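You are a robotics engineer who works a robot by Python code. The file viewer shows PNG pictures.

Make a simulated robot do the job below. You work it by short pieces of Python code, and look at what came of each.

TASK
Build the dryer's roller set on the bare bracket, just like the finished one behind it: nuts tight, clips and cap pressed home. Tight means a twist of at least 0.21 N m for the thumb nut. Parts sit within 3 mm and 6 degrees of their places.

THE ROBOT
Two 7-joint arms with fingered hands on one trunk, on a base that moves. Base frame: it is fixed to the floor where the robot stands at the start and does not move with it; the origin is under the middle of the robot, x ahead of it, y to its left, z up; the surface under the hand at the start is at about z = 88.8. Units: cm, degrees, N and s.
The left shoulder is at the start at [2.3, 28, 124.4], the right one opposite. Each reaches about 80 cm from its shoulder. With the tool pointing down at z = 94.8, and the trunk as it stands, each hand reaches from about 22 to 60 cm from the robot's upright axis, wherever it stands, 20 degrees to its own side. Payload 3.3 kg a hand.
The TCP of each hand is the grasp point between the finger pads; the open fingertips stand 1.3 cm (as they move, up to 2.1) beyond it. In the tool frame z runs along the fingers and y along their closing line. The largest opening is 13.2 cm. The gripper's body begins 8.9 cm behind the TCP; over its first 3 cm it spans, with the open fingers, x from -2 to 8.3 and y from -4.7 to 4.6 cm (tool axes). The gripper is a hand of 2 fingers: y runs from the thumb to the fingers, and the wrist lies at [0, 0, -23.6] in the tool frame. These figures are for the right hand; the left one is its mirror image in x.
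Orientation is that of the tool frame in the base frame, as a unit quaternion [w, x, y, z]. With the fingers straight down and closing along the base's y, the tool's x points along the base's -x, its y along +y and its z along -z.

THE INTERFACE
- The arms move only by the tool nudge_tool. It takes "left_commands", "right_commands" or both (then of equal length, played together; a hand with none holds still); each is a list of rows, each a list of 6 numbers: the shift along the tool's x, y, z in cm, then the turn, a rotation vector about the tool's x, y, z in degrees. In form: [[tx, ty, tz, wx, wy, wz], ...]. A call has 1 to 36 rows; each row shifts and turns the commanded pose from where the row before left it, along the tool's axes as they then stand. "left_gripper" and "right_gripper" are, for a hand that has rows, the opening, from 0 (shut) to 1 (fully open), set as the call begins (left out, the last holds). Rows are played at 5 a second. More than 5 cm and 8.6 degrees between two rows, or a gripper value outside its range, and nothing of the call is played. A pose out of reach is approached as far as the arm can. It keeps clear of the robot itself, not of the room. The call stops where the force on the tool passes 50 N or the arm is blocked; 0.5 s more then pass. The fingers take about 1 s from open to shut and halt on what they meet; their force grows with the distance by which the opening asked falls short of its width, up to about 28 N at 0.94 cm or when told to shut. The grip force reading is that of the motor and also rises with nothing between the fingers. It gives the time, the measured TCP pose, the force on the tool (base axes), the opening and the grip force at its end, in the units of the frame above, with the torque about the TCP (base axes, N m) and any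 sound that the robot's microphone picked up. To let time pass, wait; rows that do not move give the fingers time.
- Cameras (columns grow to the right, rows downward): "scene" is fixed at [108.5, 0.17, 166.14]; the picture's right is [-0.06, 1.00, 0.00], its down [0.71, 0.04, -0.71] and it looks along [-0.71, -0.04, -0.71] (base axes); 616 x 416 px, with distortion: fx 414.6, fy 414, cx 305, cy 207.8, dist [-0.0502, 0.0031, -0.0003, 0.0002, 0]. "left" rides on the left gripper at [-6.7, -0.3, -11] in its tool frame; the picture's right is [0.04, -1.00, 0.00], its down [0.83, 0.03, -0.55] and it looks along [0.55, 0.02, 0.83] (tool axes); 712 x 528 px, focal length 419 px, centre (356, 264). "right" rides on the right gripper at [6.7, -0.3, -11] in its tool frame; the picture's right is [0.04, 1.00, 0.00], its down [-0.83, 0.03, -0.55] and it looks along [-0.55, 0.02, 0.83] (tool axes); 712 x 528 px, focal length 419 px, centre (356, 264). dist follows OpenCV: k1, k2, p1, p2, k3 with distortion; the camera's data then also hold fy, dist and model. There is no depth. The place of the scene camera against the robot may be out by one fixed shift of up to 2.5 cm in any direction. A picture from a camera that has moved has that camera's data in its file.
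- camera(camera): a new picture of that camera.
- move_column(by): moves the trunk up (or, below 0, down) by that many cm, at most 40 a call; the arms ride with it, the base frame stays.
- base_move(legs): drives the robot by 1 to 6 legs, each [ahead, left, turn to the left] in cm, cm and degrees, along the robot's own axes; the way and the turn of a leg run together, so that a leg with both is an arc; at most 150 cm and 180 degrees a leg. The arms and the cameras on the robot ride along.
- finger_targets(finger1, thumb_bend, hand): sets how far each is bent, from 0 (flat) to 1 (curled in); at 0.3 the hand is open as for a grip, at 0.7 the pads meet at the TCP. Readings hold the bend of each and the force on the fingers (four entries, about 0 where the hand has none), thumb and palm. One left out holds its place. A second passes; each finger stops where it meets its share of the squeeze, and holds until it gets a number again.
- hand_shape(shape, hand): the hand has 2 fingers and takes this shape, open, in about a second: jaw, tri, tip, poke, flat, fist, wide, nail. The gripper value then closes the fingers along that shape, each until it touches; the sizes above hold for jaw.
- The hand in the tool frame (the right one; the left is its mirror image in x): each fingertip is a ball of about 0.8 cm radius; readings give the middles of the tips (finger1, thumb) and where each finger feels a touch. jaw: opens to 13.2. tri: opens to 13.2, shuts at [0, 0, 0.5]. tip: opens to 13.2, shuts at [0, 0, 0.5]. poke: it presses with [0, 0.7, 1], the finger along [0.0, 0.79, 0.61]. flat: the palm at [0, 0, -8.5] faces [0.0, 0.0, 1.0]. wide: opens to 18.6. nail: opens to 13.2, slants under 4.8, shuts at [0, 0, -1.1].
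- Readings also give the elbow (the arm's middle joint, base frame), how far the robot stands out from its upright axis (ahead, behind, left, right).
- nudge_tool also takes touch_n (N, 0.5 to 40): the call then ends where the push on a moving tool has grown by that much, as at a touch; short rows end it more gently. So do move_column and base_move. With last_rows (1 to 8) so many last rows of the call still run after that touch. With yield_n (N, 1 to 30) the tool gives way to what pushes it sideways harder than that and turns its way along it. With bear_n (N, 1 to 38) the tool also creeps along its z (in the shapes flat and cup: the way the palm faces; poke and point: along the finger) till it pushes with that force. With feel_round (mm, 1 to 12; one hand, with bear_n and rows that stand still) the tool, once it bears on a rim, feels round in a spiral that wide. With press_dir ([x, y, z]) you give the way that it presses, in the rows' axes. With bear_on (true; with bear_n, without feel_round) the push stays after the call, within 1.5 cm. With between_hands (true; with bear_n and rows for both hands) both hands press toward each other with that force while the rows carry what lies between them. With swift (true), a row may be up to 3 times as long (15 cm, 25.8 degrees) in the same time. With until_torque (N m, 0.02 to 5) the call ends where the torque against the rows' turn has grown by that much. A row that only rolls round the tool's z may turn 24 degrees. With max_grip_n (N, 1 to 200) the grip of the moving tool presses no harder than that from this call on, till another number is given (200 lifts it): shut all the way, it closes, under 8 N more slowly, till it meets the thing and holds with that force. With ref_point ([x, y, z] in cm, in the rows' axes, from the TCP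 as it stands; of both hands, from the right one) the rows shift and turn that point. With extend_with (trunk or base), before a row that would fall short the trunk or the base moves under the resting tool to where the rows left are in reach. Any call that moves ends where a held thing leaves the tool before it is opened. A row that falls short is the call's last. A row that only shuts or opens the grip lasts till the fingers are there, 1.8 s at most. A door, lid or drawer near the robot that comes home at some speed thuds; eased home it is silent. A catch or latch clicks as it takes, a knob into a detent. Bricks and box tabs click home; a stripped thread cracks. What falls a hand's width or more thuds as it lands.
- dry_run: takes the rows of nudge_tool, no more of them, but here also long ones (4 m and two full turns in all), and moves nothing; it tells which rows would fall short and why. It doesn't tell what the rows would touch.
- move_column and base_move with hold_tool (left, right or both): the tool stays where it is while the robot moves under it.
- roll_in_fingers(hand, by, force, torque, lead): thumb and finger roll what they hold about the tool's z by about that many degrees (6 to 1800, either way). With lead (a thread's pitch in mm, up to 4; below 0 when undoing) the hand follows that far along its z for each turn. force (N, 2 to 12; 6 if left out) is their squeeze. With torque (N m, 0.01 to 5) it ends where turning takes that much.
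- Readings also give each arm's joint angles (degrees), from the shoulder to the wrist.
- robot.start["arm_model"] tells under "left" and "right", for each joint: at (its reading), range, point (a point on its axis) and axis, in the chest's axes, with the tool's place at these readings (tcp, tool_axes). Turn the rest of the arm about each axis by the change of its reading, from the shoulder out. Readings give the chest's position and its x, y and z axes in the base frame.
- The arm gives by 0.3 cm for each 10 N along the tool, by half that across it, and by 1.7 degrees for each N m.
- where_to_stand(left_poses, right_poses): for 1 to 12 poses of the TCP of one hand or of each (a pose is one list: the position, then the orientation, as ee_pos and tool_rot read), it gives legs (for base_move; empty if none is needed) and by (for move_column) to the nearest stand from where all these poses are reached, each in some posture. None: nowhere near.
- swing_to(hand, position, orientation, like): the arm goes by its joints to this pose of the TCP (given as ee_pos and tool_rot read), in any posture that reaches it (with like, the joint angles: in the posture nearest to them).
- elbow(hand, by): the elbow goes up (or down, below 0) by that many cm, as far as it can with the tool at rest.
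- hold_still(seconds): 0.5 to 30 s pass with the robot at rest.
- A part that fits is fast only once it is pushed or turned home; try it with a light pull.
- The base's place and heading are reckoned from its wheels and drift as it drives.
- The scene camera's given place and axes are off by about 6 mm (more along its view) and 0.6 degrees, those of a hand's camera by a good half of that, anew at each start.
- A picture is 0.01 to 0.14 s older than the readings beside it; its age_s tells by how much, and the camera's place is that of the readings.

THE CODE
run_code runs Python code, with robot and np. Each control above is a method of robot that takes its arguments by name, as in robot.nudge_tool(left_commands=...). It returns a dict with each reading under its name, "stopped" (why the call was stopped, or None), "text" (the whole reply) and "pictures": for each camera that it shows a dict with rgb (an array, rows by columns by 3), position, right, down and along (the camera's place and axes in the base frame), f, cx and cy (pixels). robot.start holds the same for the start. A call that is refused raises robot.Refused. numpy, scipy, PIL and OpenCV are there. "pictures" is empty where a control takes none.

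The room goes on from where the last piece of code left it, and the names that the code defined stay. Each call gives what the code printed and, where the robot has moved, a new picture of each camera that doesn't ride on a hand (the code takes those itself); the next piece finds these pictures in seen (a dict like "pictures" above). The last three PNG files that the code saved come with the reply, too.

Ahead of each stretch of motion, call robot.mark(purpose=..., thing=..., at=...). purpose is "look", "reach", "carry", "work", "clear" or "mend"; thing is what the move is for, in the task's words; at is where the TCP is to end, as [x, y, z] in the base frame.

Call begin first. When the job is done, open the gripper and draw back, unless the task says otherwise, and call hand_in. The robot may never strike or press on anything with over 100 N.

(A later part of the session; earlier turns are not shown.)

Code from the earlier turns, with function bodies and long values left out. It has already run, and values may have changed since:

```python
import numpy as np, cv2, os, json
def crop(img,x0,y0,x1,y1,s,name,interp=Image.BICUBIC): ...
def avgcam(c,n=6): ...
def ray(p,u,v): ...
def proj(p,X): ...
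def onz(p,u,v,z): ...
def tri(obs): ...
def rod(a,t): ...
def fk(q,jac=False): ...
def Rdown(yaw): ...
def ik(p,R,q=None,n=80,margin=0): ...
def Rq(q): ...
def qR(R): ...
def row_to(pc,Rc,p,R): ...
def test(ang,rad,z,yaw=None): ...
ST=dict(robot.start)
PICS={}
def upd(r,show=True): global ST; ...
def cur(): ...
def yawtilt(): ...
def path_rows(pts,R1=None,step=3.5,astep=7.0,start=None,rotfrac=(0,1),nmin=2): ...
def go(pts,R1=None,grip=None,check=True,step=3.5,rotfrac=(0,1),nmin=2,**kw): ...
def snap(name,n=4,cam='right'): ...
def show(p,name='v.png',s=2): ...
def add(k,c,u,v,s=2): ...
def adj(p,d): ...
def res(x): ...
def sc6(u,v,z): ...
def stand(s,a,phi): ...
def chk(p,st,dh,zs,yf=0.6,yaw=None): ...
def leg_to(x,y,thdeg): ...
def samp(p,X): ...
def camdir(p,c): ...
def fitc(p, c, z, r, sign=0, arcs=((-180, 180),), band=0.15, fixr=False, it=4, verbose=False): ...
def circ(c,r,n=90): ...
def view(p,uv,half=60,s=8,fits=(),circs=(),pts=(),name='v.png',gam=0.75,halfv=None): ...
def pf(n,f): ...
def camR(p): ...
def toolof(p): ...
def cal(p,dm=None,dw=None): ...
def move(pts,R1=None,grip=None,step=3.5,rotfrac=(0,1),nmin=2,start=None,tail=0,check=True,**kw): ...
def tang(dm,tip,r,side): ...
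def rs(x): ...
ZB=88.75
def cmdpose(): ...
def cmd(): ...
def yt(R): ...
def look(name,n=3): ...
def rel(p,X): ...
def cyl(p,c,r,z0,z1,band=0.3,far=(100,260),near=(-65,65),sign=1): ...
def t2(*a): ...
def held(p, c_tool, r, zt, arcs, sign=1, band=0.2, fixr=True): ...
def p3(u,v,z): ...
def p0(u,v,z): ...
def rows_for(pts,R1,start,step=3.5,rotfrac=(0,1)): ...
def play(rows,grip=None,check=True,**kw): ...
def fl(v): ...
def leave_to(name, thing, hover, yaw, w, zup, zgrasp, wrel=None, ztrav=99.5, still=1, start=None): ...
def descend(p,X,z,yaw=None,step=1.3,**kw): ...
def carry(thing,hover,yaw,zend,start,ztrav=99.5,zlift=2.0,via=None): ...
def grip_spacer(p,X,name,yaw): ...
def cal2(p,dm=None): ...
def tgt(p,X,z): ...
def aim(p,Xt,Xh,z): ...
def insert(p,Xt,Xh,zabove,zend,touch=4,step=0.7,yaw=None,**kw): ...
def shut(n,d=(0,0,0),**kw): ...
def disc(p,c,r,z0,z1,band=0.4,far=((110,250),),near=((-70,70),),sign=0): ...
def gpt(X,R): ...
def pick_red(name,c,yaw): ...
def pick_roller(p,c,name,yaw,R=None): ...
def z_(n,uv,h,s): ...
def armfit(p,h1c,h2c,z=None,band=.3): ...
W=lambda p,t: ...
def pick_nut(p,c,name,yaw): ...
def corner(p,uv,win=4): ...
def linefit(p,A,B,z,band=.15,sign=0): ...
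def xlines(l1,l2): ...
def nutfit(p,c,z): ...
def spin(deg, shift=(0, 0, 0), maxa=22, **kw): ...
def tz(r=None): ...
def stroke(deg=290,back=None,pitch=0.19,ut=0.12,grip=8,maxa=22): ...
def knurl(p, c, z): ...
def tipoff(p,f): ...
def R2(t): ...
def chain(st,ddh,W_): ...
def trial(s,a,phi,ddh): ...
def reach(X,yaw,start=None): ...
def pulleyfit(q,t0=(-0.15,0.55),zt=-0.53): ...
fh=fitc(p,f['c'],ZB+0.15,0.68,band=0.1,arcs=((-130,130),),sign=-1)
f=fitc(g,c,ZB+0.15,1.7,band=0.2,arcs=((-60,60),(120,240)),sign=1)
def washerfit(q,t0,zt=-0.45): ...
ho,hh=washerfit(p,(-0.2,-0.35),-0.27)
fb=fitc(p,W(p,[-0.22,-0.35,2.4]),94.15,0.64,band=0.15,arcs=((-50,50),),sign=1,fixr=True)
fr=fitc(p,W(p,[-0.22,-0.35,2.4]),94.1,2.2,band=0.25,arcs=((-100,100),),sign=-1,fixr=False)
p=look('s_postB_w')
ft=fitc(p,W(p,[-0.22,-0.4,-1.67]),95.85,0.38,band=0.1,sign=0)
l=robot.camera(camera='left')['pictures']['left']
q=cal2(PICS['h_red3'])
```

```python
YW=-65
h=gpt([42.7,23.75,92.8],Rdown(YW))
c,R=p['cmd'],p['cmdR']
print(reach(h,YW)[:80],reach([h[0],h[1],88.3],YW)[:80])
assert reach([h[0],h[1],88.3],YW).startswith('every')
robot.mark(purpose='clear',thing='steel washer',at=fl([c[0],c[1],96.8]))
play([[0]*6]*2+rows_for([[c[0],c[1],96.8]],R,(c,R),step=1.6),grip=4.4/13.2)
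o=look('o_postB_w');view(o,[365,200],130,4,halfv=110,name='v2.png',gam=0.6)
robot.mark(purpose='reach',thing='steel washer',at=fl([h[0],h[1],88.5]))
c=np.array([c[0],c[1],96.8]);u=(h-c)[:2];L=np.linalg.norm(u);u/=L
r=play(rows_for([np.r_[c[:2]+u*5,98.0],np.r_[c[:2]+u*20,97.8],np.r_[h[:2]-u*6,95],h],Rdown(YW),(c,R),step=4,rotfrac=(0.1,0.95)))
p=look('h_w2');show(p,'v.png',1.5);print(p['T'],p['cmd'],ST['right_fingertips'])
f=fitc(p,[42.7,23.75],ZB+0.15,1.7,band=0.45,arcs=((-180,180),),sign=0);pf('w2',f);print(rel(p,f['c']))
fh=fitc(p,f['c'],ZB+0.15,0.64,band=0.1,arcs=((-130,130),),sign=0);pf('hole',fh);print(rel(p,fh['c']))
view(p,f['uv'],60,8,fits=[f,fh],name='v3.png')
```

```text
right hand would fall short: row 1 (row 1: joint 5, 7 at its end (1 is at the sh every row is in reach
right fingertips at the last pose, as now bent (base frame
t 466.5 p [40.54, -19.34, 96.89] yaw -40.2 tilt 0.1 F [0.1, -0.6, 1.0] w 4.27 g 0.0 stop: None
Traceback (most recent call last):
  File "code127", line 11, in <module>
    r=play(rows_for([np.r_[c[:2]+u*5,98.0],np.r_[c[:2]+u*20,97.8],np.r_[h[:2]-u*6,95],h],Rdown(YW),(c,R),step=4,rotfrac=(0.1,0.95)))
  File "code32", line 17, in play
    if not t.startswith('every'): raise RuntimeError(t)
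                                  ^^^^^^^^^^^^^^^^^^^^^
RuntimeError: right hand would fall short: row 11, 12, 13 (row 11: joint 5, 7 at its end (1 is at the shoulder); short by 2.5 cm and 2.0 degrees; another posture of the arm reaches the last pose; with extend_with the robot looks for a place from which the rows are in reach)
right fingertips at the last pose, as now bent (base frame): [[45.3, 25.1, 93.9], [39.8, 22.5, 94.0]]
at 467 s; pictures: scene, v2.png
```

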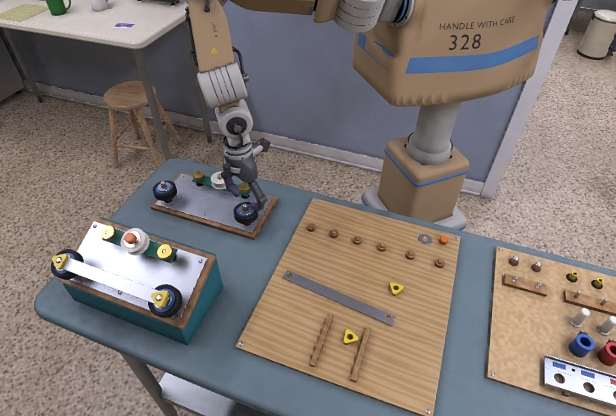

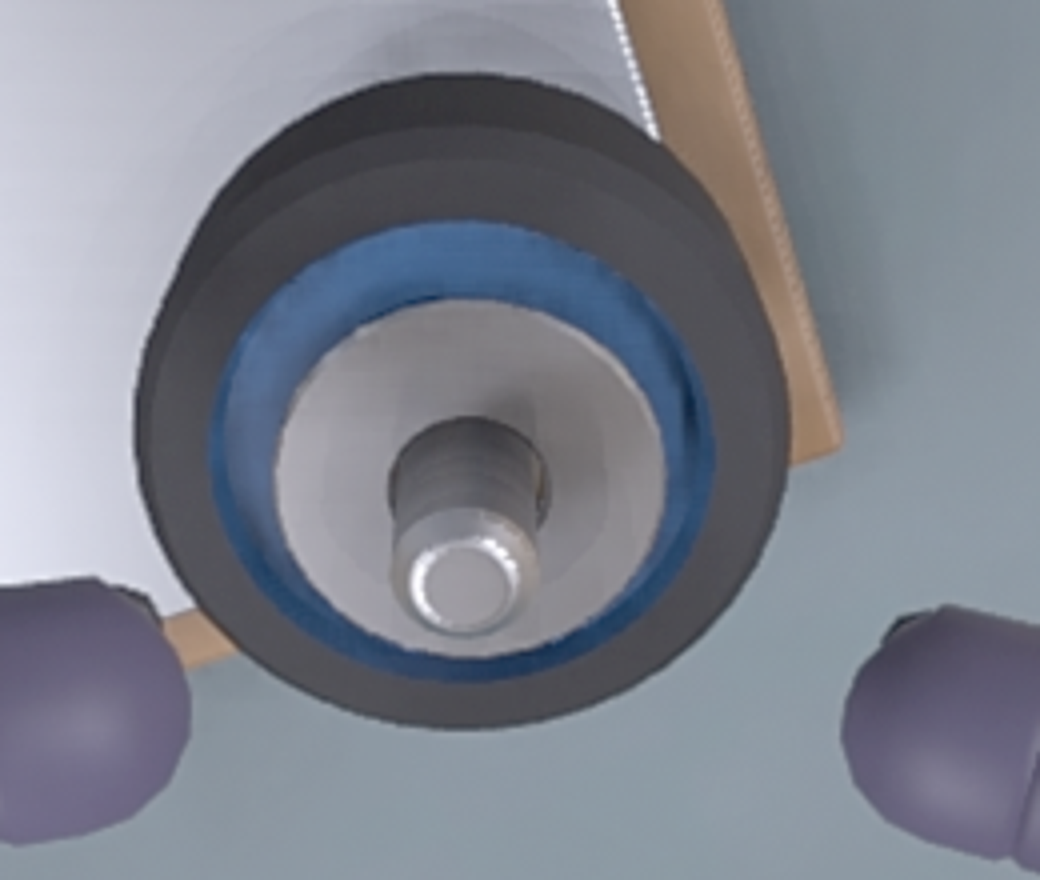

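```python
c,R=cmd();print(c)
def pathW(yw,X=(42.7,23.75),zh=92.8):
    h=gpt([X[0],X[1],zh],Rdown(yw));u=(h-c)[:2];L=np.linalg.norm(u);u/=L
    return rows_for([np.r_[c[:2]+u*5,98.0],np.r_[c[:2]+u*20,97.8],np.r_[h[:2]-u*6,95],h],Rdown(yw),(c,R),step=4,rotfrac=(0.1,0.95))
for yw in (-60,-55,-50,-45,-40,20,30,35,40,45,50,60):
    rows=pathW(yw);t=robot.dry_run(right_commands=rows+[[0,0,2.2,0,0,0]]*2+[[0,0,-3,0,0,0]]*2)['text'];print(yw,len(rows),t[:130].replace('\n',' '))
# peg heights
q=cal2(PICS['h_red3'])
fp=fitc(q,[47.93,19.73],89.55,1.25,band=0.3,arcs=((60,300),));pf('peg base top',fp)
for z in (89.8,90.0,90.2,90.4):
    g=fitc(q,onz(q,281/1.5,122/1.5,z),z,0.55,band=0.1,arcs=((-180,180),));pf('peg tip',g)
```

```text
[ 40.49 -19.31  96.83]
-60 15 right hand would fall short: row 12, 19 (row 12: joint 5, 7 at its end (1 is at the shoulder); short by 2.5 cm and 2.0 degrees; an
-55 15 every row is in reach right fingertips at the last pose, as now bent (base frame): [[45.1, 25.5, 95.5], [40.1, 22.0, 95.6]]
-50 15 every row is in reach right fingertips at the last pose, as now bent (base frame): [[44.9, 25.7, 95.5], [40.2, 21.8, 95.6]]
-45 15 every row is in reach right fingertips at the last pose, as now bent (base frame): [[44.7, 25.9, 95.5], [40.4, 21.6, 95.6]]
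-40 15 every row is in reach right fingertips at the last pose, as now bent (base frame): [[44.5, 26.1, 95.5], [40.6, 21.4, 95.6]]
20 15 every row is in reach right fingertips at the last pose, as now bent (base frame): [[41.6, 26.5, 95.5], [43.7, 20.8, 95.6]]
30 16 every row is in reach right fingertips at the last pose, as now bent (base frame): [[41.1, 26.3, 95.5], [44.2, 21.0, 95.6]]
35 17 every row is in reach right fingertips at the last pose, as now bent (base frame): [[40.9, 26.1, 95.5], [44.4, 21.2, 95.6]]
40 18 every row is in reach right fingertips at the last pose, as now bent (base frame): [[40.7, 26.0, 95.5], [44.6, 21.3, 95.6]]
45 19 every row is in reach right fingertips at the last pose, as now bent (base frame): [[40.5, 25.8, 95.5], [44.8, 21.5, 95.6]]
50 20 every row is in reach right fingertips at the last pose, as now bent (base frame): [[40.3, 25.6, 95.5], [45.0, 21.7, 95.6]]
60 22 every row is in reach right fingertips at the last pose, as now bent (base frame): [[40.1, 25.1, 95.5], [45.4, 22.1, 95.6]]
peg base top [48.06 19.93 89.55] r 1.074 inl 0.90
peg tip [48.03 19.96 89.8 ] r 0.510 inl 0.79
peg tip [47.97 20.02 90.  ] r 0.502 inl 0.78
peg tip [47.92 20.08 90.2 ] r 0.495 inl 0.80
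peg tip [47.86 20.14 90.4 ] r 0.488 inl 0.78
at 467 s; pictures: scene
```

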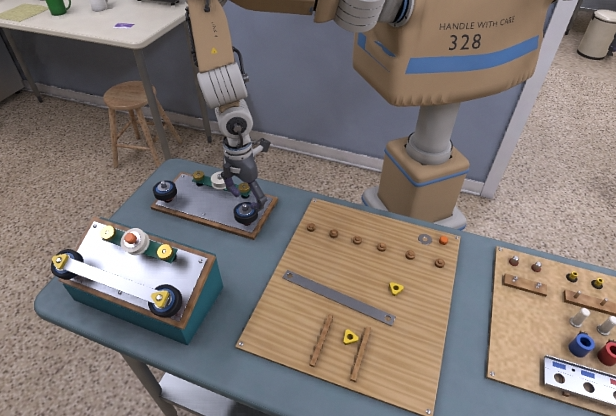

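```python
YW=-50
robot.mark(purpose='reach',thing='steel washer',at=[42.65,23.85,88.5])
r=play(pathW(YW));print(r['right_joint angles'])
p=look('h_w2');show(p,'v.png',1.5);print(p['T'],p['cmd'],ST['right_fingertips'])
f=fitc(p,[42.7,23.75],ZB+0.15,1.7,band=0.45,arcs=((-180,180),),sign=0);pf('w2',f);print(rel(p,f['c']))
fh=fitc(p,f['c'],ZB+0.15,0.64,band=0.1,arcs=((-130,130),),sign=0);pf('hole',fh);print(rel(p,fh['c']))
view(p,f['uv'],60,8,fits=[f,fh],name='v3.png')
```

```text
t 470.8 p [42.64, 23.75, 92.81] yaw -49.8 tilt 0.2 F [-0.1, 0.1, 0.2] w 4.27 g 0.1 stop: None
[77.7, 20.5, -114.3, 115.5, -68.6, -23.0, 168.3]
[42.66 23.75 92.75] [42.64 23.79 92.79] [[-0.01, 3.0, -1.17], [0.04, -3.12, -1.15]]
w2 [42.62 23.98 88.9 ] r 1.705 inl 0.93
[0.2  0.11 3.85]
hole [42.61 23.99 88.9 ] r 0.636 inl 0.94
[0.21 0.11 3.85]
at 471 s; pictures: scene, v.png, v3.png
```

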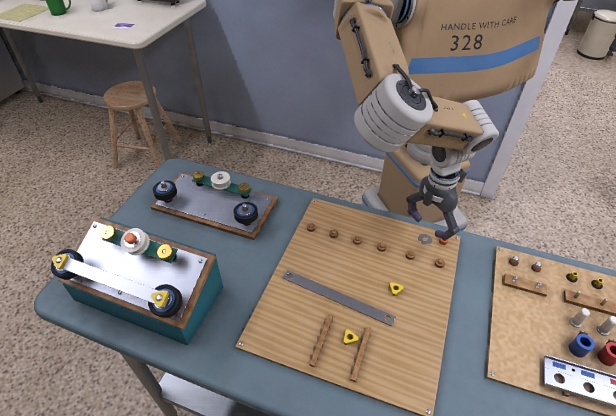

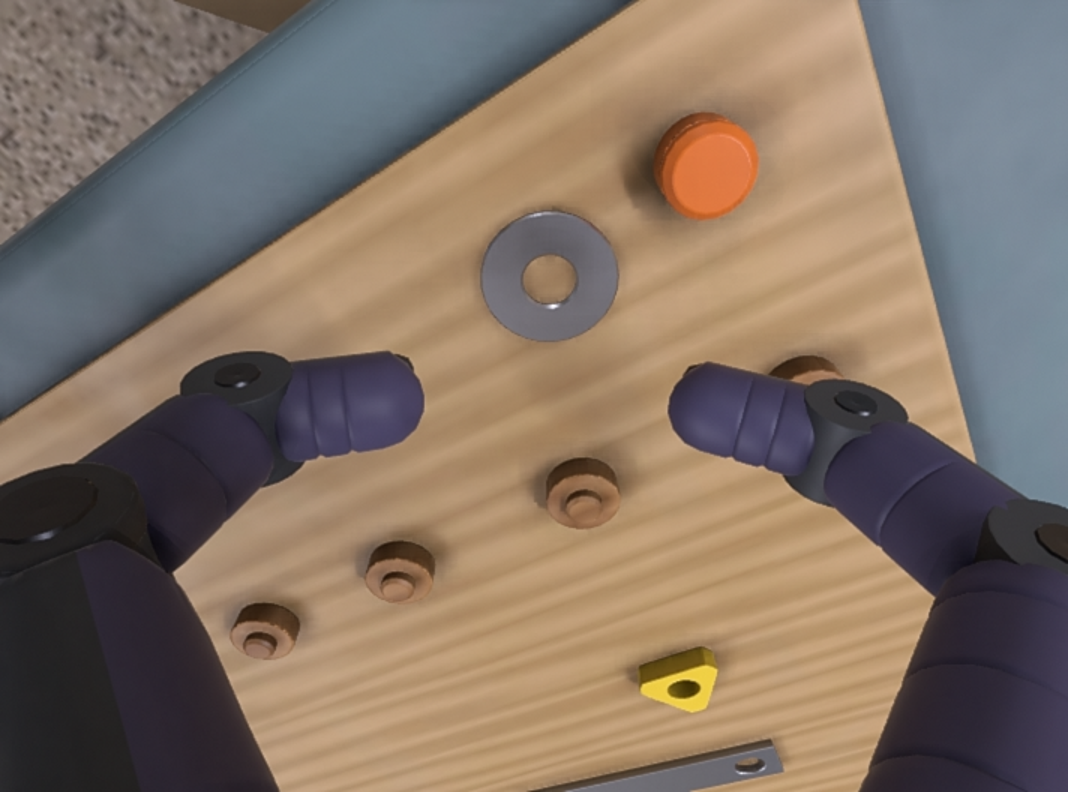

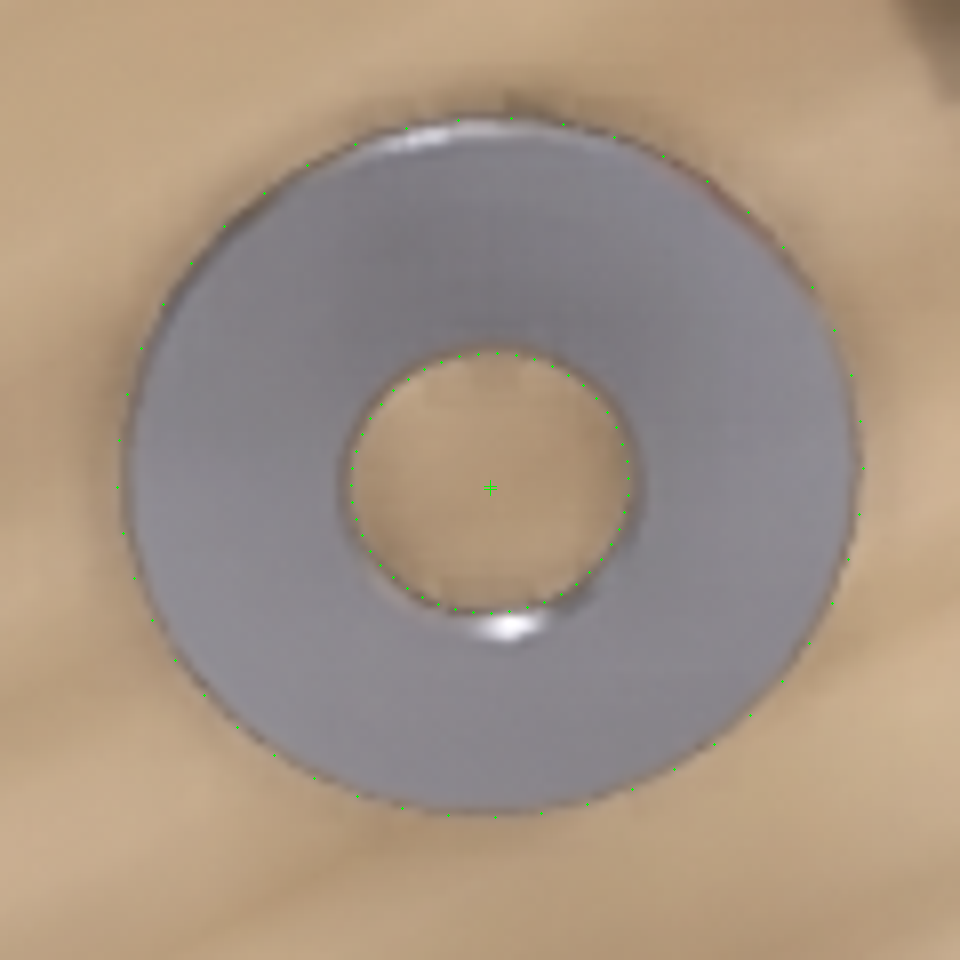

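```python
fc=fitc(p,onz(p,709/1.5,172/1.5,90.1),90.0,1.1,band=0.25,arcs=((100,260),),sign=0);pf('cap top',fc);print(rel(p,fc['c']))
def nail_pick(p,c,yaw,name,fit,n=5,gx=-0.1):
    descend(p,np.array(c)-Rdown(yaw)@np.array([gx,0,0]),89.1,yaw,step=1.1)
    g=look('g_'+name);t=fit(g);print('rel',t,g['T'],g['cmd'])
    d=[float(t[0]-gx),float(t[1]+0.03)];assert abs(d[0])<0.4 and abs(d[1])<0.45
    r=upd(robot.nudge_tool(right_commands=[[d[0],d[1],0.35,0,0,0],[0,0,0.1,0,0,0],[0]*6,[0]*6,[0]*6],bear_n=3));print(r['right_mean force'],r['right_finger forces'],r.get('right_touch'))
    if r['right_finger forces'][0]+r['right_finger forces'][4]<2.0:
        r=upd(robot.nudge_tool(right_commands=[[0,0,0.05,0,0,0],[0]*6,[0]*6],bear_n=3));print(r['right_mean force'],r['right_finger forces'],r.get('right_touch'))
    r=upd(robot.nudge_tool(right_commands=[[0]*6]*7,right_gripper=0,max_grip_n=n,bear_n=3));print(r['right_fingertips'],r['right_finger forces'],r.get('right_touch'))
    return look('c_'+name)
cw=f['c']
q=nail_pick(p,cw,YW,'w2',lambda g:rel(g,fitc(g,cw,ZB+0.15,1.7,band=0.25,arcs=((-60,60),(120,240)),sign=1)['c']))
ho,hh=washerfit(q,(-0.12,np.mean(np.array(ST['right_fingertips'])[:,1])),-0.4);print(q['T'],q['cmd'])
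view(q,[365,250],130,4,halfv=90,name='v.png',gam=0.6,fits=[ho,hh])
```

```text
cap top [43.07 28.25 90.  ] r 0.983 inl 1.00
[3.17 3.21 2.76]
t 472.1 p [42.56, 23.97, 89.09] yaw -50.0 tilt 0.1 F [0.4, -0.6, 0.2] w 4.27 g 0.0 stop: None
rel [-0.2   0.01  0.21] [42.59 24.13 89.11] [42.56 24.07 89.11]
t 473.3 p [42.74, 24.02, 88.5] yaw -49.9 tilt 0.2 F [1.0, 0.6, 4.5] w 4.28 g 0.1 stop: None
[0.83, 0.26, 2.0] [3.8, 0.0, 0.0, 0.0, 0.6, 0.0] [[0.03, 2.59, -0.42], [0.1, -3.14, -0.36]]
t 475.0 p [42.63, 23.97, 88.49] yaw -50.0 tilt 0.0 F [-1.4, -1.4, 1.4] w 2.54 g 5.2 stop: None
[[-0.01, 1.89, -1.06], [0.07, -2.57, -1.04]] [5.5, 0.0, 0.1, 0.0, 7.2, 0.0] [[-0.06, 1.44, -0.41], [0.2, -2.08, -0.25]]
rim [-0.03 -0.33 -0.4 ] 1.698 0.75 hole [-0.1  -0.33 -0.4 ] 0.713 0.75
[42.61 24.04 88.5 ] [42.68 24.05 88.49]
at 475 s; pictures: scene, v.png
```

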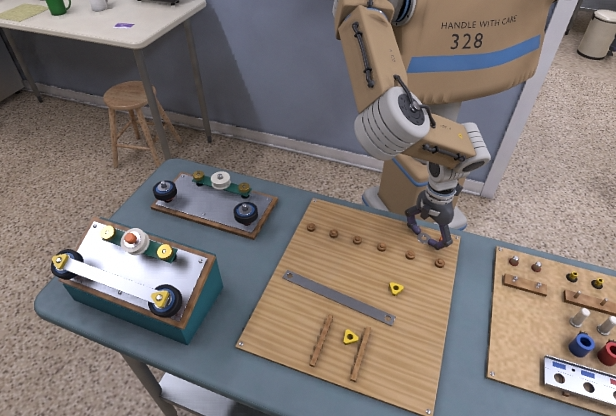

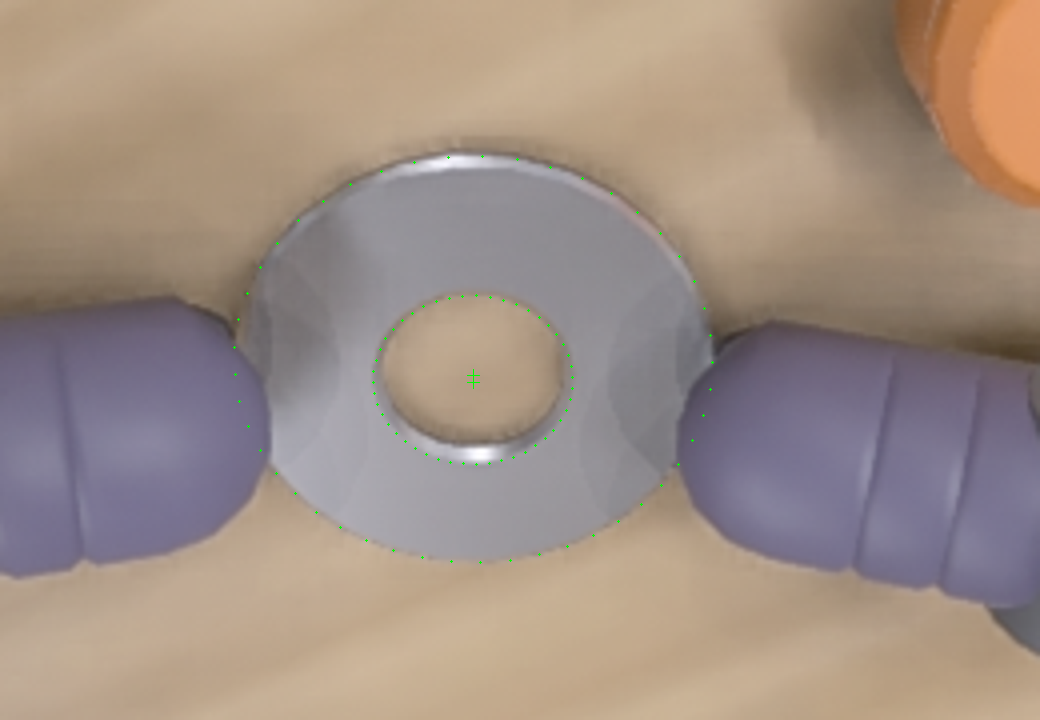

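```python
PIN=np.array([28.94,-28.14,95.0])
robot.mark(purpose='carry',thing='steel washer',at=[29.1,-27.9,93.8])
r=play([[0,0,-0.8,0,0,0]]*3);print(r['right_fingertips'],r['right_finger forces'],r.get('right_touch'))
q=look('l_w2');ho,hh=washerfit(q,ho['t'],-0.27)
assert r['right_width']>2.0 and r['right_finger forces'][0]>3
t=np.array([ho['t'][0],ho['t'][1],0]);h=np.r_[PIN[:2]-(Rdown(YW)@t)[:2],95.7]
c=q['cmd'];u=(h-c)[:2];L=np.linalg.norm(u);u/=L
r=carry('steel washer',h,YW,93.8,(q['cmd'],q['cmdR']),via=[np.r_[c[:2]+u*3.5,93.6],np.r_[c[:2]+u*L*.55+[2,0],97.8],np.r_[h[:2]-u*3,97.0]])
p=look('h_pin_w');print(p['T'],p['cmd'],ST['right_fingertips'],ST.get('right_touch'))
ho,hh=washerfit(p,ho['t'],-0.27)
ft=fitc(p,PIN,95.0,0.38,band=0.2,arcs=((125,235),),sign=0,fixr=True);print('tip',rel(p,ft['c']),ft['inl'])
fp=fitc(p,PIN,93.8,2.5,band=0.25,arcs=((-75,75),),sign=0,fixr=True);print('pulley',rel(p,fp['c']),fp['inl'])
view(p,[360,220],110,5,halfv=100,name='v.png',gam=0.7,fits=[hh,ft,fp])
```

```text
t 475.9 p [42.62, 24.0, 90.62] yaw -50.0 tilt 0.1 F [0.1, -0.4, 0.8] w 2.47 g 4.8 stop: None
[[0.03, 1.97, -0.98], [0.07, -2.57, -1.04]] [5.2, 0.0, 0.0, 0.0, 5.1, 0.0] [[0.01, 1.37, -0.31], [0.17, -1.94, -0.24]]
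rim [-0.07 -0.28 -0.27] 1.705 0.84 hole [-0.09 -0.32 -0.27] 0.681 0.75
Traceback (most recent call last):
  File "code131", line 8, in <module>
    r=carry('steel washer',h,YW,93.8,(q['cmd'],q['cmdR']),via=[np.r_[c[:2]+u*3.5,93.6],np.r_[c[:2]+u*L*.55+[2,0],97.8],np.r_[h[:2]-u*3,97.0]])
  File "code33", line 9, in carry
    return play(rows_for(pts,Rdown(yaw),(c,R),step=3.8,rotfrac=(0.1,0.9)))
  File "code32", line 17, in play
    if not t.startswith('every'): raise RuntimeError(t)
                                  ^^^^^^^^^^^^^^^^^^^^^
RuntimeError: right hand would fall short: row 8, 9, 10, 11, 12, 13, 14, 16 (row 8: joint 3, 4 at its end (1 is at the shoulder); short by 3.0 cm and 0.0 degrees; another posture of the arm reaches the last pose; with extend_with the robot looks for a place from which the rows are in reach)
right fingertips at the last pose, as now bent (base frame): [[30.5, -26.6, 96.6], [27.2, -29.5, 96.7]]
at 476 s; pictures: scene
```

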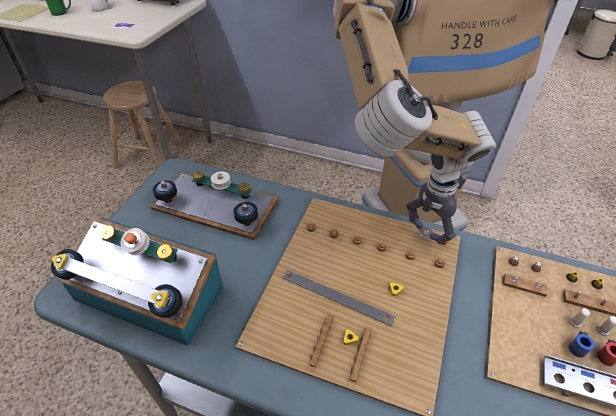

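```python
c,R=cmd();print(c)
best=None
for xm in (39,41,43,45,47):
    via=[np.r_[c[0]+(xm-42)*0.25,c[1]-3.5,93.6],np.r_[xm,3,97.5],np.r_[(xm+29)/2+1.5,-17,98],np.r_[h[:2]+[1.8,2.2],97.0]]
    rows=rows_for(via+[h],Rdown(YW),(c,R),step=3.8)
    tx=robot.dry_run(right_commands=rows+[[0,0,2,0,0,0]])['text'];print(xm,len(rows),tx[:120].replace('\n',' '))
    if tx.startswith('every') and best is None: best=xm
print(best)
```

```text
[42.66 24.   90.88]
39 20 right hand would fall short: row 8, 9, 10, 11, 12 (row 8: joint 3, 4 at its end (1 is at the shoulder); short by 3.4 cm 
41 20 every row is in reach right fingertips at the last pose, as now bent (base frame): [[30.5, -26.6, 94.6], [27.1, -29.5, 9
43 20 every row is in reach right fingertips at the last pose, as now bent (base frame): [[30.5, -26.6, 94.7], [27.2, -29.5, 9
45 21 every row is in reach right fingertips at the last pose, as now bent (base frame): [[30.5, -26.6, 94.7], [27.1, -29.5, 9
47 21 every row is in reach right fingertips at the last pose, as now bent (base frame): [[30.5, -26.6, 94.7], [27.1, -29.5, 9
41
at 476 s; pictures: scene
```

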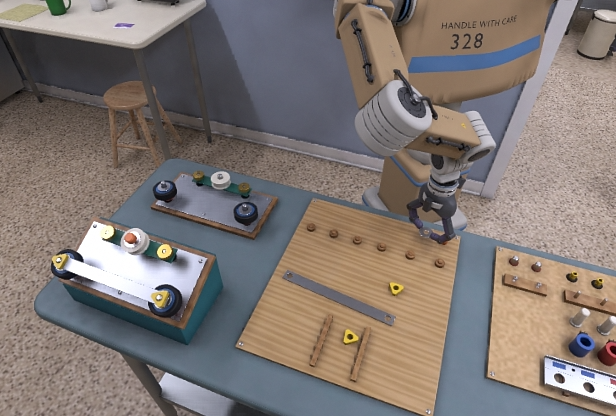

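```python
xm=44
via=[np.r_[c[0]+(xm-42)*0.25,c[1]-3.5,93.6],np.r_[xm,3,97.7],np.r_[(xm+29)/2+1.5,-17,98.3],np.r_[h[:2]+[1.8,2.2],97.0]]
r=carry('steel washer',h,YW,93.8,(c,R),via=via)
p=look('h_pin_w');print(p['T'],p['cmd'],ST['right_fingertips'],ST.get('right_touch'))
ho,hh=washerfit(p,ho['t'],-0.27)
ft=fitc(p,PIN,95.0,0.38,band=0.2,arcs=((125,235),),sign=0,fixr=True);print('tip',rel(p,ft['c']),ft['inl'])
fp=fitc(p,PIN,93.8,2.5,band=0.25,arcs=((-75,75),),sign=0,fixr=True);print('pulley',rel(p,fp['c']),fp['inl'])
view(p,[360,220],110,5,halfv=100,name='v.png',gam=0.7,fits=[hh,ft,fp])
```

```text
t 480.9 p [29.15, -27.79, 95.58] yaw -50.0 tilt 0.1 F [-0.3, 0.0, 0.3] w 2.47 g 4.6 stop: None
[ 29.16 -27.9   95.64] [ 29.09 -27.9   95.72] [[0.03, 1.97, -0.98], [0.07, -2.57, -1.04]] [[-0.15, 1.32, -0.34], [0.18, -2.03, -0.33]]
rim [-0.13 -0.23 -0.27] 1.668 0.71 hole [-0.12 -0.28 -0.27] 0.682 0.85
tip [-0.95 -0.38  0.63] 0.6428571428571429
pulley [-0.21 -0.37  1.83] 0.8157894736842105
at 481 s; pictures: scene, v.png
```

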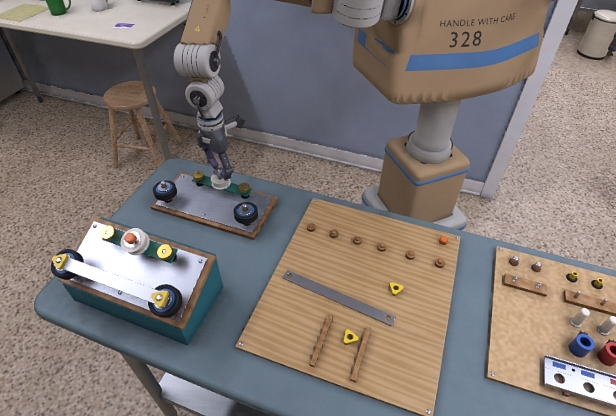

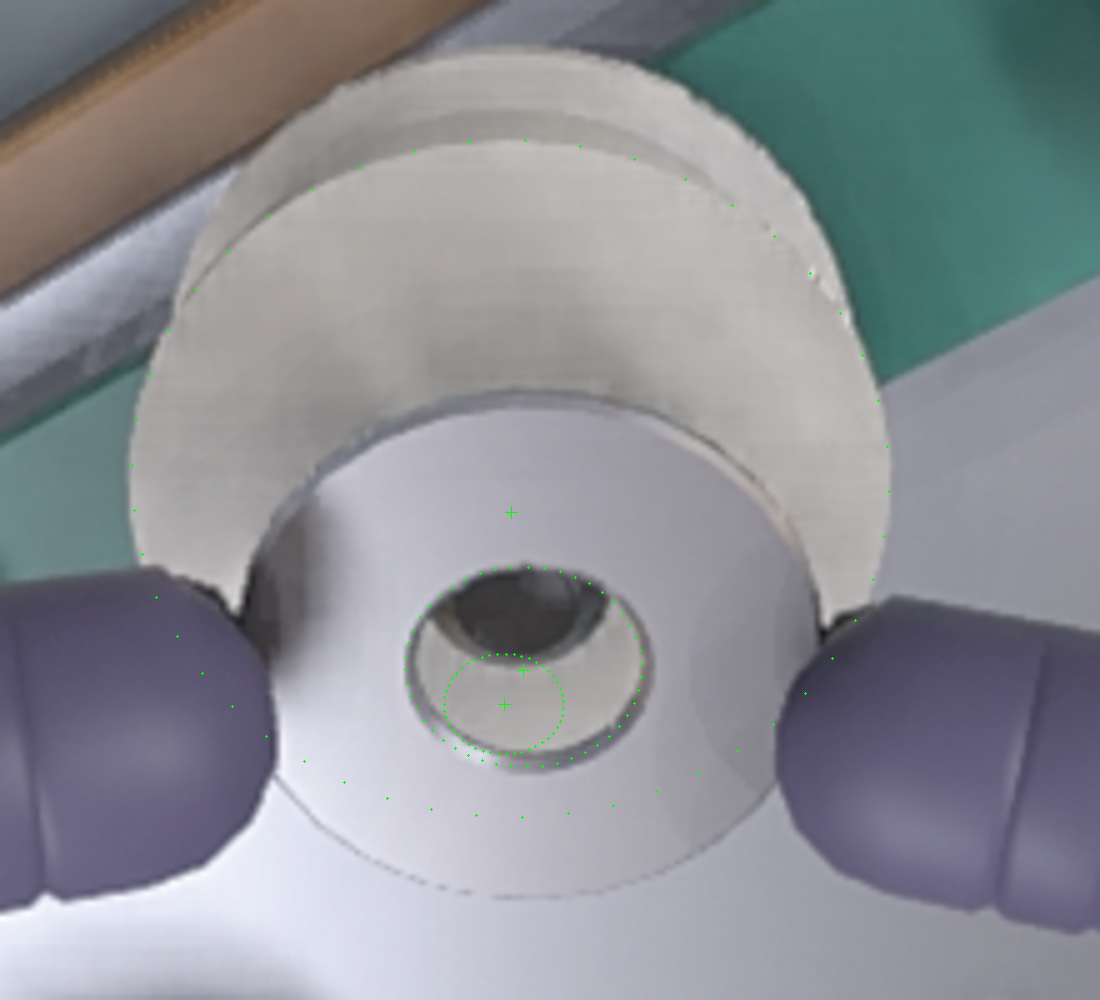

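```python
ft=fitc(p,W(p,[-0.2,-0.33,0.63]),95.0,0.38,band=0.08,arcs=((125,235),),sign=1,fixr=True);tp=rel(p,ft['c']);print('tip',tp,ft['inl'])
view(p,[356,245],40,12,name='v2.png',gam=0.7,fits=[ft])
assert np.linalg.norm(tp[:2]-[-0.2,-0.35])<0.15
tt=(tp+rel(p,fp['c']))/2
r=insert(p, W(p,[tt[0],tt[1],0.63]), W(p,[-0.1,-0.25,-0.27]), 95.35, 93.8, step=0.35, touch=2.5,yaw=YW)
p=look('s_pin_w');print(p['T'],p['cmd'],ST['right_fingertips'],ST.get('right_touch'),ST['right_finger forces'])
view(p,[365,240],130,4,halfv=110,name='v.png',gam=0.6)
```

```text
tip [-0.3  -0.34  0.63] 0.7857142857142857
t 482.5 p [29.14, -28.07, 93.63] yaw -50.0 tilt 0.1 F [-0.1, -0.6, -0.4] w 2.47 g 5.6 stop: None
[ 29.12 -27.96  93.77] [ 29.16 -28.09  93.8 ] [[0.03, 1.97, -0.98], [0.07, -2.57, -1.04]] [[-0.06, 1.45, -0.32], [0.16, -1.87, -0.28]] [4.8, 0.0, 0.0, 0.0, 4.9, 0.1]
at 482 s; pictures: scene, v2.png, v.png
```

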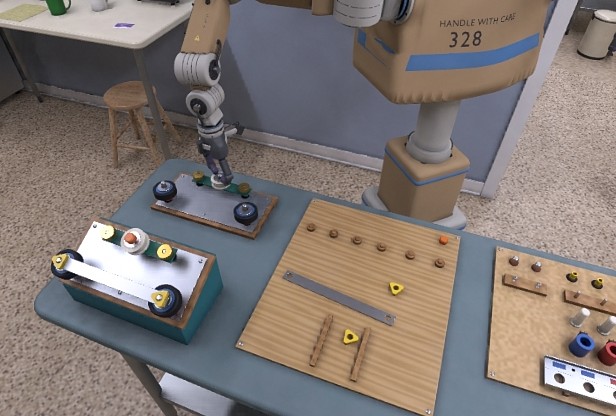

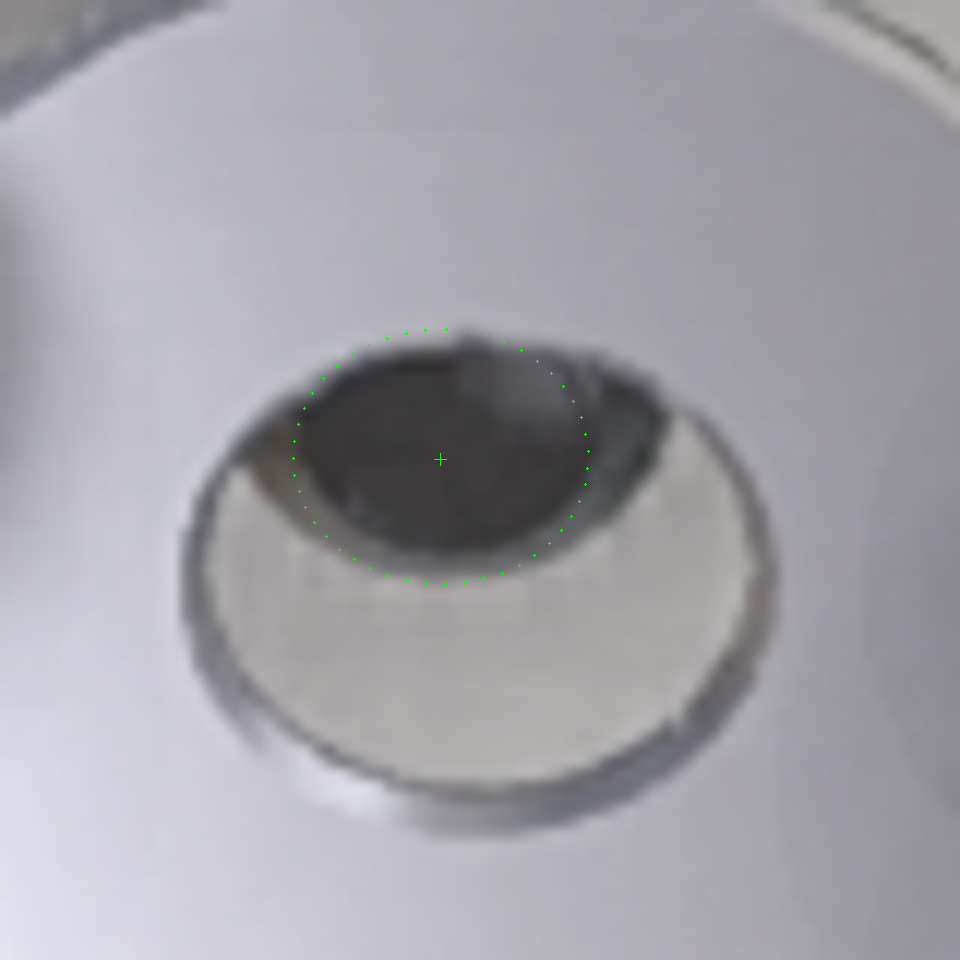

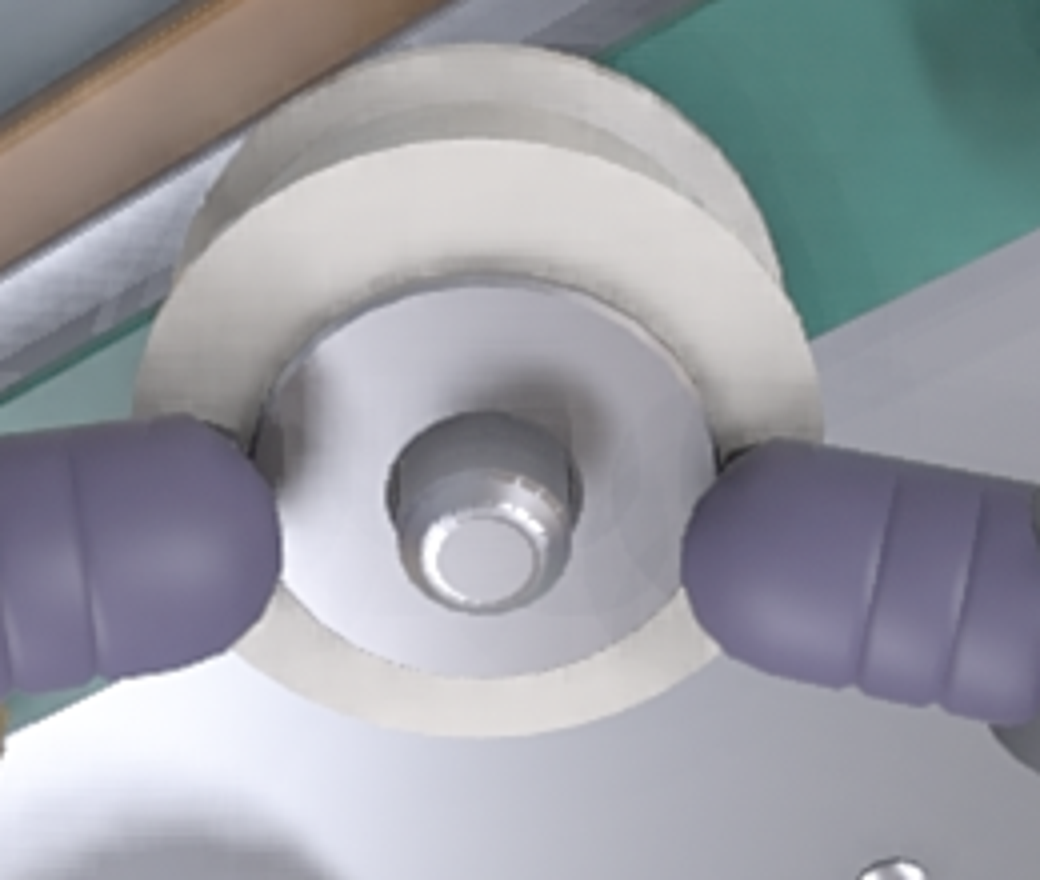

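```python
ft=fitc(p,W(p,[-0.1,-0.25,-1.23]),95.0,0.38,band=0.1,sign=0);pf('pin tip',ft);print(rel(p,ft['c']))
a=cal2(PICS['h_pulley'])
print('rail+ end',onz(a,290/1.5,256/1.5,88.75),onz(a,261/1.5,284/1.5,88.75),onz(a,532/1.5,514/1.5,89.55),onz(a,511/1.5,527/1.5,89.55))
print('rail- end',onz(a,118/1.5,396/1.5,88.75),onz(a,89/1.5,420/1.5,89.55),onz(a,368/1.5,598/1.5,89.55),onz(a,348/1.5,612/1.5,89.55))
sh=fitc(a,onz(a,254/1.5,79/1.5,88.9),88.9,0.72,band=0.15,sign=0);pf('strap hole +y',sh)
print('strap corners',onz(a,264/1.5,1/1.5,88.95),onz(a,329/1.5,98/1.5,88.95),onz(a,0,318/1.5,88.95),onz(a,0,193/1.5,88.95))
b=cal2(PICS['c_pulley']);sh2=fitc(b,sh['c'],88.9,0.72,band=0.15,sign=0);pf('strap hole +y',sh2)
# finger knuckles in the tool frame
def tray(q,u,v,x):
    o,d=ray(q,u,v);o=rel(q,o);d=q['TR'].T@d;return o+d*(x-o[0])/d[0]
for n,pts in [('h_w3',[(243,374),(850,402),(48,505),(1060,540)]),('h_postB_w',[(277,376),(778,390),(70,497),(987,514)])]:
    q=cal2(PICS[n]);print(n,q['tips'])
    for x in (0.9,1.1): print(x,[np.round(tray(q,u/1.5,v/1.5,x),2) for u,v in pts])
show(cal2(PICS['h_bush2']),'v.png',1.5)
view(a,[130,230],130,4,halfv=110,name='v2.png')
c,R=p['cmd'],p['cmdR']
for yw,yw2 in ((-114,-107),(66,73)):
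    way=[(c,R),(c+[0,0,4],R),(np.array([45,-15,98]),Rdown((yw-50)/2)),(np.array([60.07,2.65,95]),Rdown(yw)),(np.array([60.07,2.65,88.3]),Rdown(yw)),(np.array([60.07,2.65,95]),Rdown(yw)),(np.array([37.1,-30.7,99]),Rdown(yw2)),(np.array([37.1,-30.7,94]),Rdown(yw2))]
    print(yw,robot.dry_run(right_commands=[row_to(*way[i],*way[i+1]) for i in range(len(way)-1)])['text'][:200])
```

```text
pin tip [ 28.9  -28.14  95.  ] r 0.384 inl 0.90
[ 0.   -0.29 -1.23]
rail+ end [67.29  9.38 88.75] [66.99  8.09 88.75] [78.18  6.24 89.55] [77.98  5.28 89.55]
rail- end [64.94  1.65 88.75] [64.68  0.99 89.55] [75.83 -1.22 89.55] [75.62 -2.45 89.55]
strap hole +y [64.72 13.   88.9 ] r 0.691 inl 1.00
strap corners [64.25 14.66 88.95] [66.33 13.75 88.95] [61.36  2.55 88.95] [60.52  6.47 88.95]
strap hole +y [64.75 12.96 88.9 ] r 0.702 inl 0.93
h_w3 [[0.03, 2.94, -1.1], [-0.07, -3.0, -1.12]]
0.9 [array([ 0.9 , -4.91, -1.99]), array([ 0.9 ,  4.77, -2.22]), array([ 0.9 , -6.04, -5.03]), array([ 0.9 ,  6.12, -5.12])]
1.1 [array([ 1.1 , -4.74, -2.31]), array([ 1.1 ,  4.57, -2.52]), array([ 1.1 , -5.83, -5.23]), array([ 1.1 ,  5.88, -5.32])]
h_postB_w [[-0.01, 1.8, -0.95], [-0.03, -2.47, -1.15]]
0.9 [array([ 0.9 , -4.36, -2.02]), array([ 0.9 ,  3.7 , -1.93]), array([ 0.9 , -5.87, -4.88]), array([ 0.9 ,  5.47, -4.7 ])]
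1.1 [array([ 1.1 , -4.22, -2.33]), array([ 1.1 ,  3.55, -2.25]), array([ 1.1 , -5.67, -5.09]), array([ 1.1 ,  5.25, -4.91])]
-114 every row is in reach
right fingertips at the last pose, as now bent (base frame): [[38.9, -31.2, 95.0], [34.7, -29.9, 95.1]]
66 every row is in reach
right fingertips at the last pose, as now bent (base frame): [[35.2, -30.1, 95.0], [39.5, -31.4, 95.1]]
at 482 s; pictures: scene, v.png, v2.png
```

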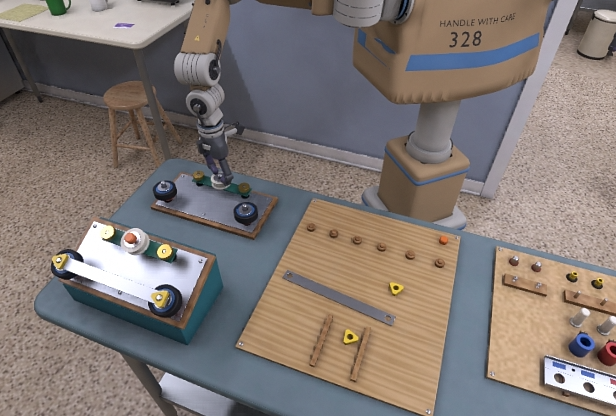

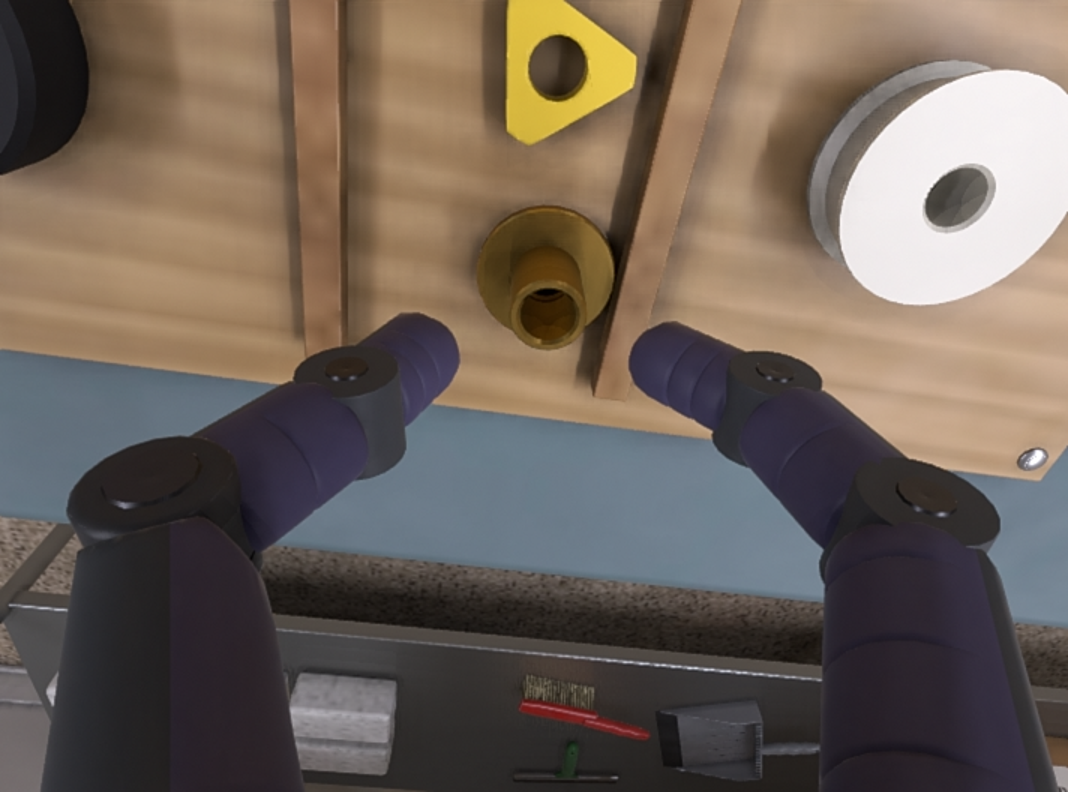

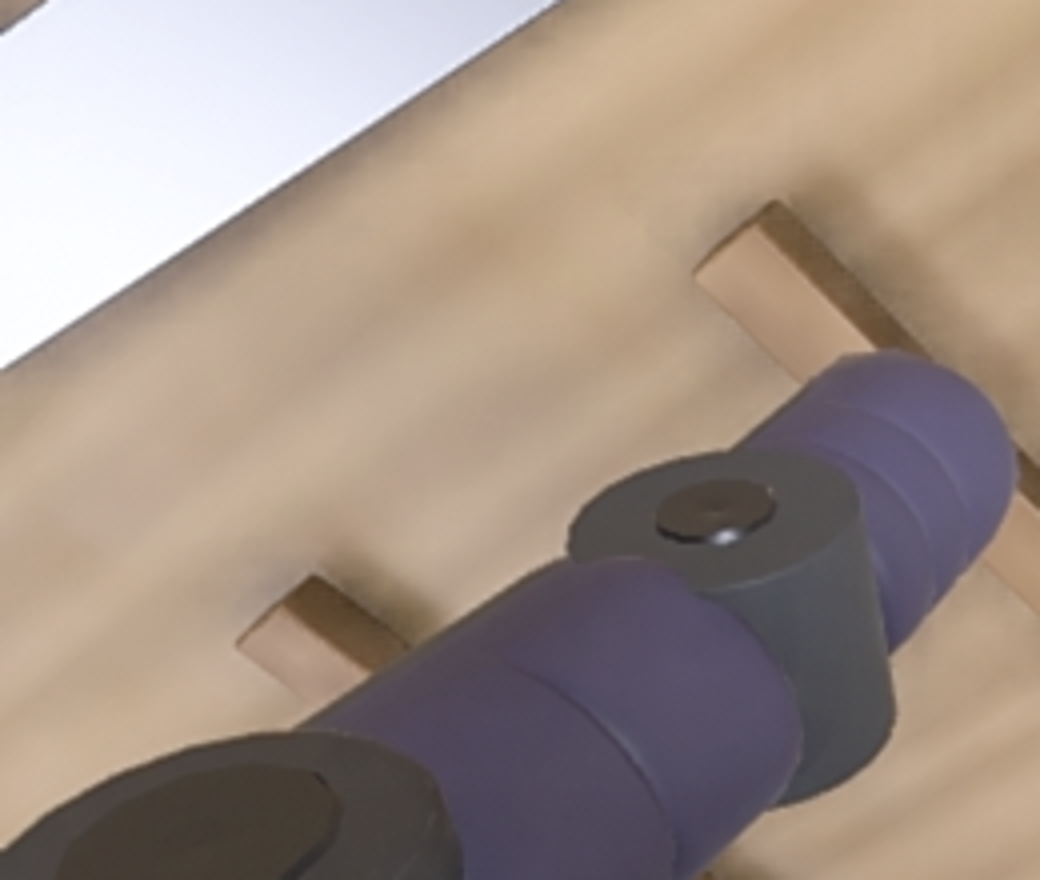

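```python
PIN=np.array([28.92,-28.13,95.0])
c,R=p['cmd'],p['cmdR']
robot.mark(purpose='clear',thing='steel washer',at=fl([c[0],c[1],96.3]))
play([[0]*6]*2+rows_for([[c[0],c[1],96.3]],R,(c,R),step=1.6),grip=4.4/13.2)
o=look('o_pin_w');view(o,[365,200],130,4,halfv=110,name='v2.png',gam=0.6)
YS=-113.7
h=gpt([60.09,2.46,92.5],Rdown(YS))
robot.mark(purpose='reach',thing='steel strap',at=fl([h[0],h[1],88.5]))
c=np.array([c[0],c[1],96.3]);u=(h-c)[:2];L=np.linalg.norm(u);u/=L
r=play(rows_for([np.r_[c[:2]+u*4,97.8],np.r_[c[:2]+u*19,98.0],np.r_[h[:2]-u*6,95],h],Rdown(YS),(c,R),step=4,rotfrac=(0.05,0.95)),grip=3.3/13.2)
p=look('h_strap');show(p,'v.png',1.5);print(p['T'],p['cmd'],ST['right_fingertips'],r['right_joint angles'])
```

```text
t 484.4 p [29.13, -28.01, 96.23] yaw -50.0 tilt 0.0 F [0.0, 0.3, -0.3] w 4.7 g 0.1 stop: None
t 487.8 p [60.02, 2.65, 92.57] yaw -113.4 tilt 0.3 F [-0.3, 0.7, 0.6] w 3.25 g 0.0 stop: None
[60.01  2.59 92.5 ] [60.14  2.6  92.5 ] [[-0.01, 2.5, -1.09], [-0.06, -2.54, -1.08]] [78.6, 61.1, -112.5, 94.0, -57.9, -7.8, 170.5]
at 488 s; pictures: scene, v2.png, v.png
```

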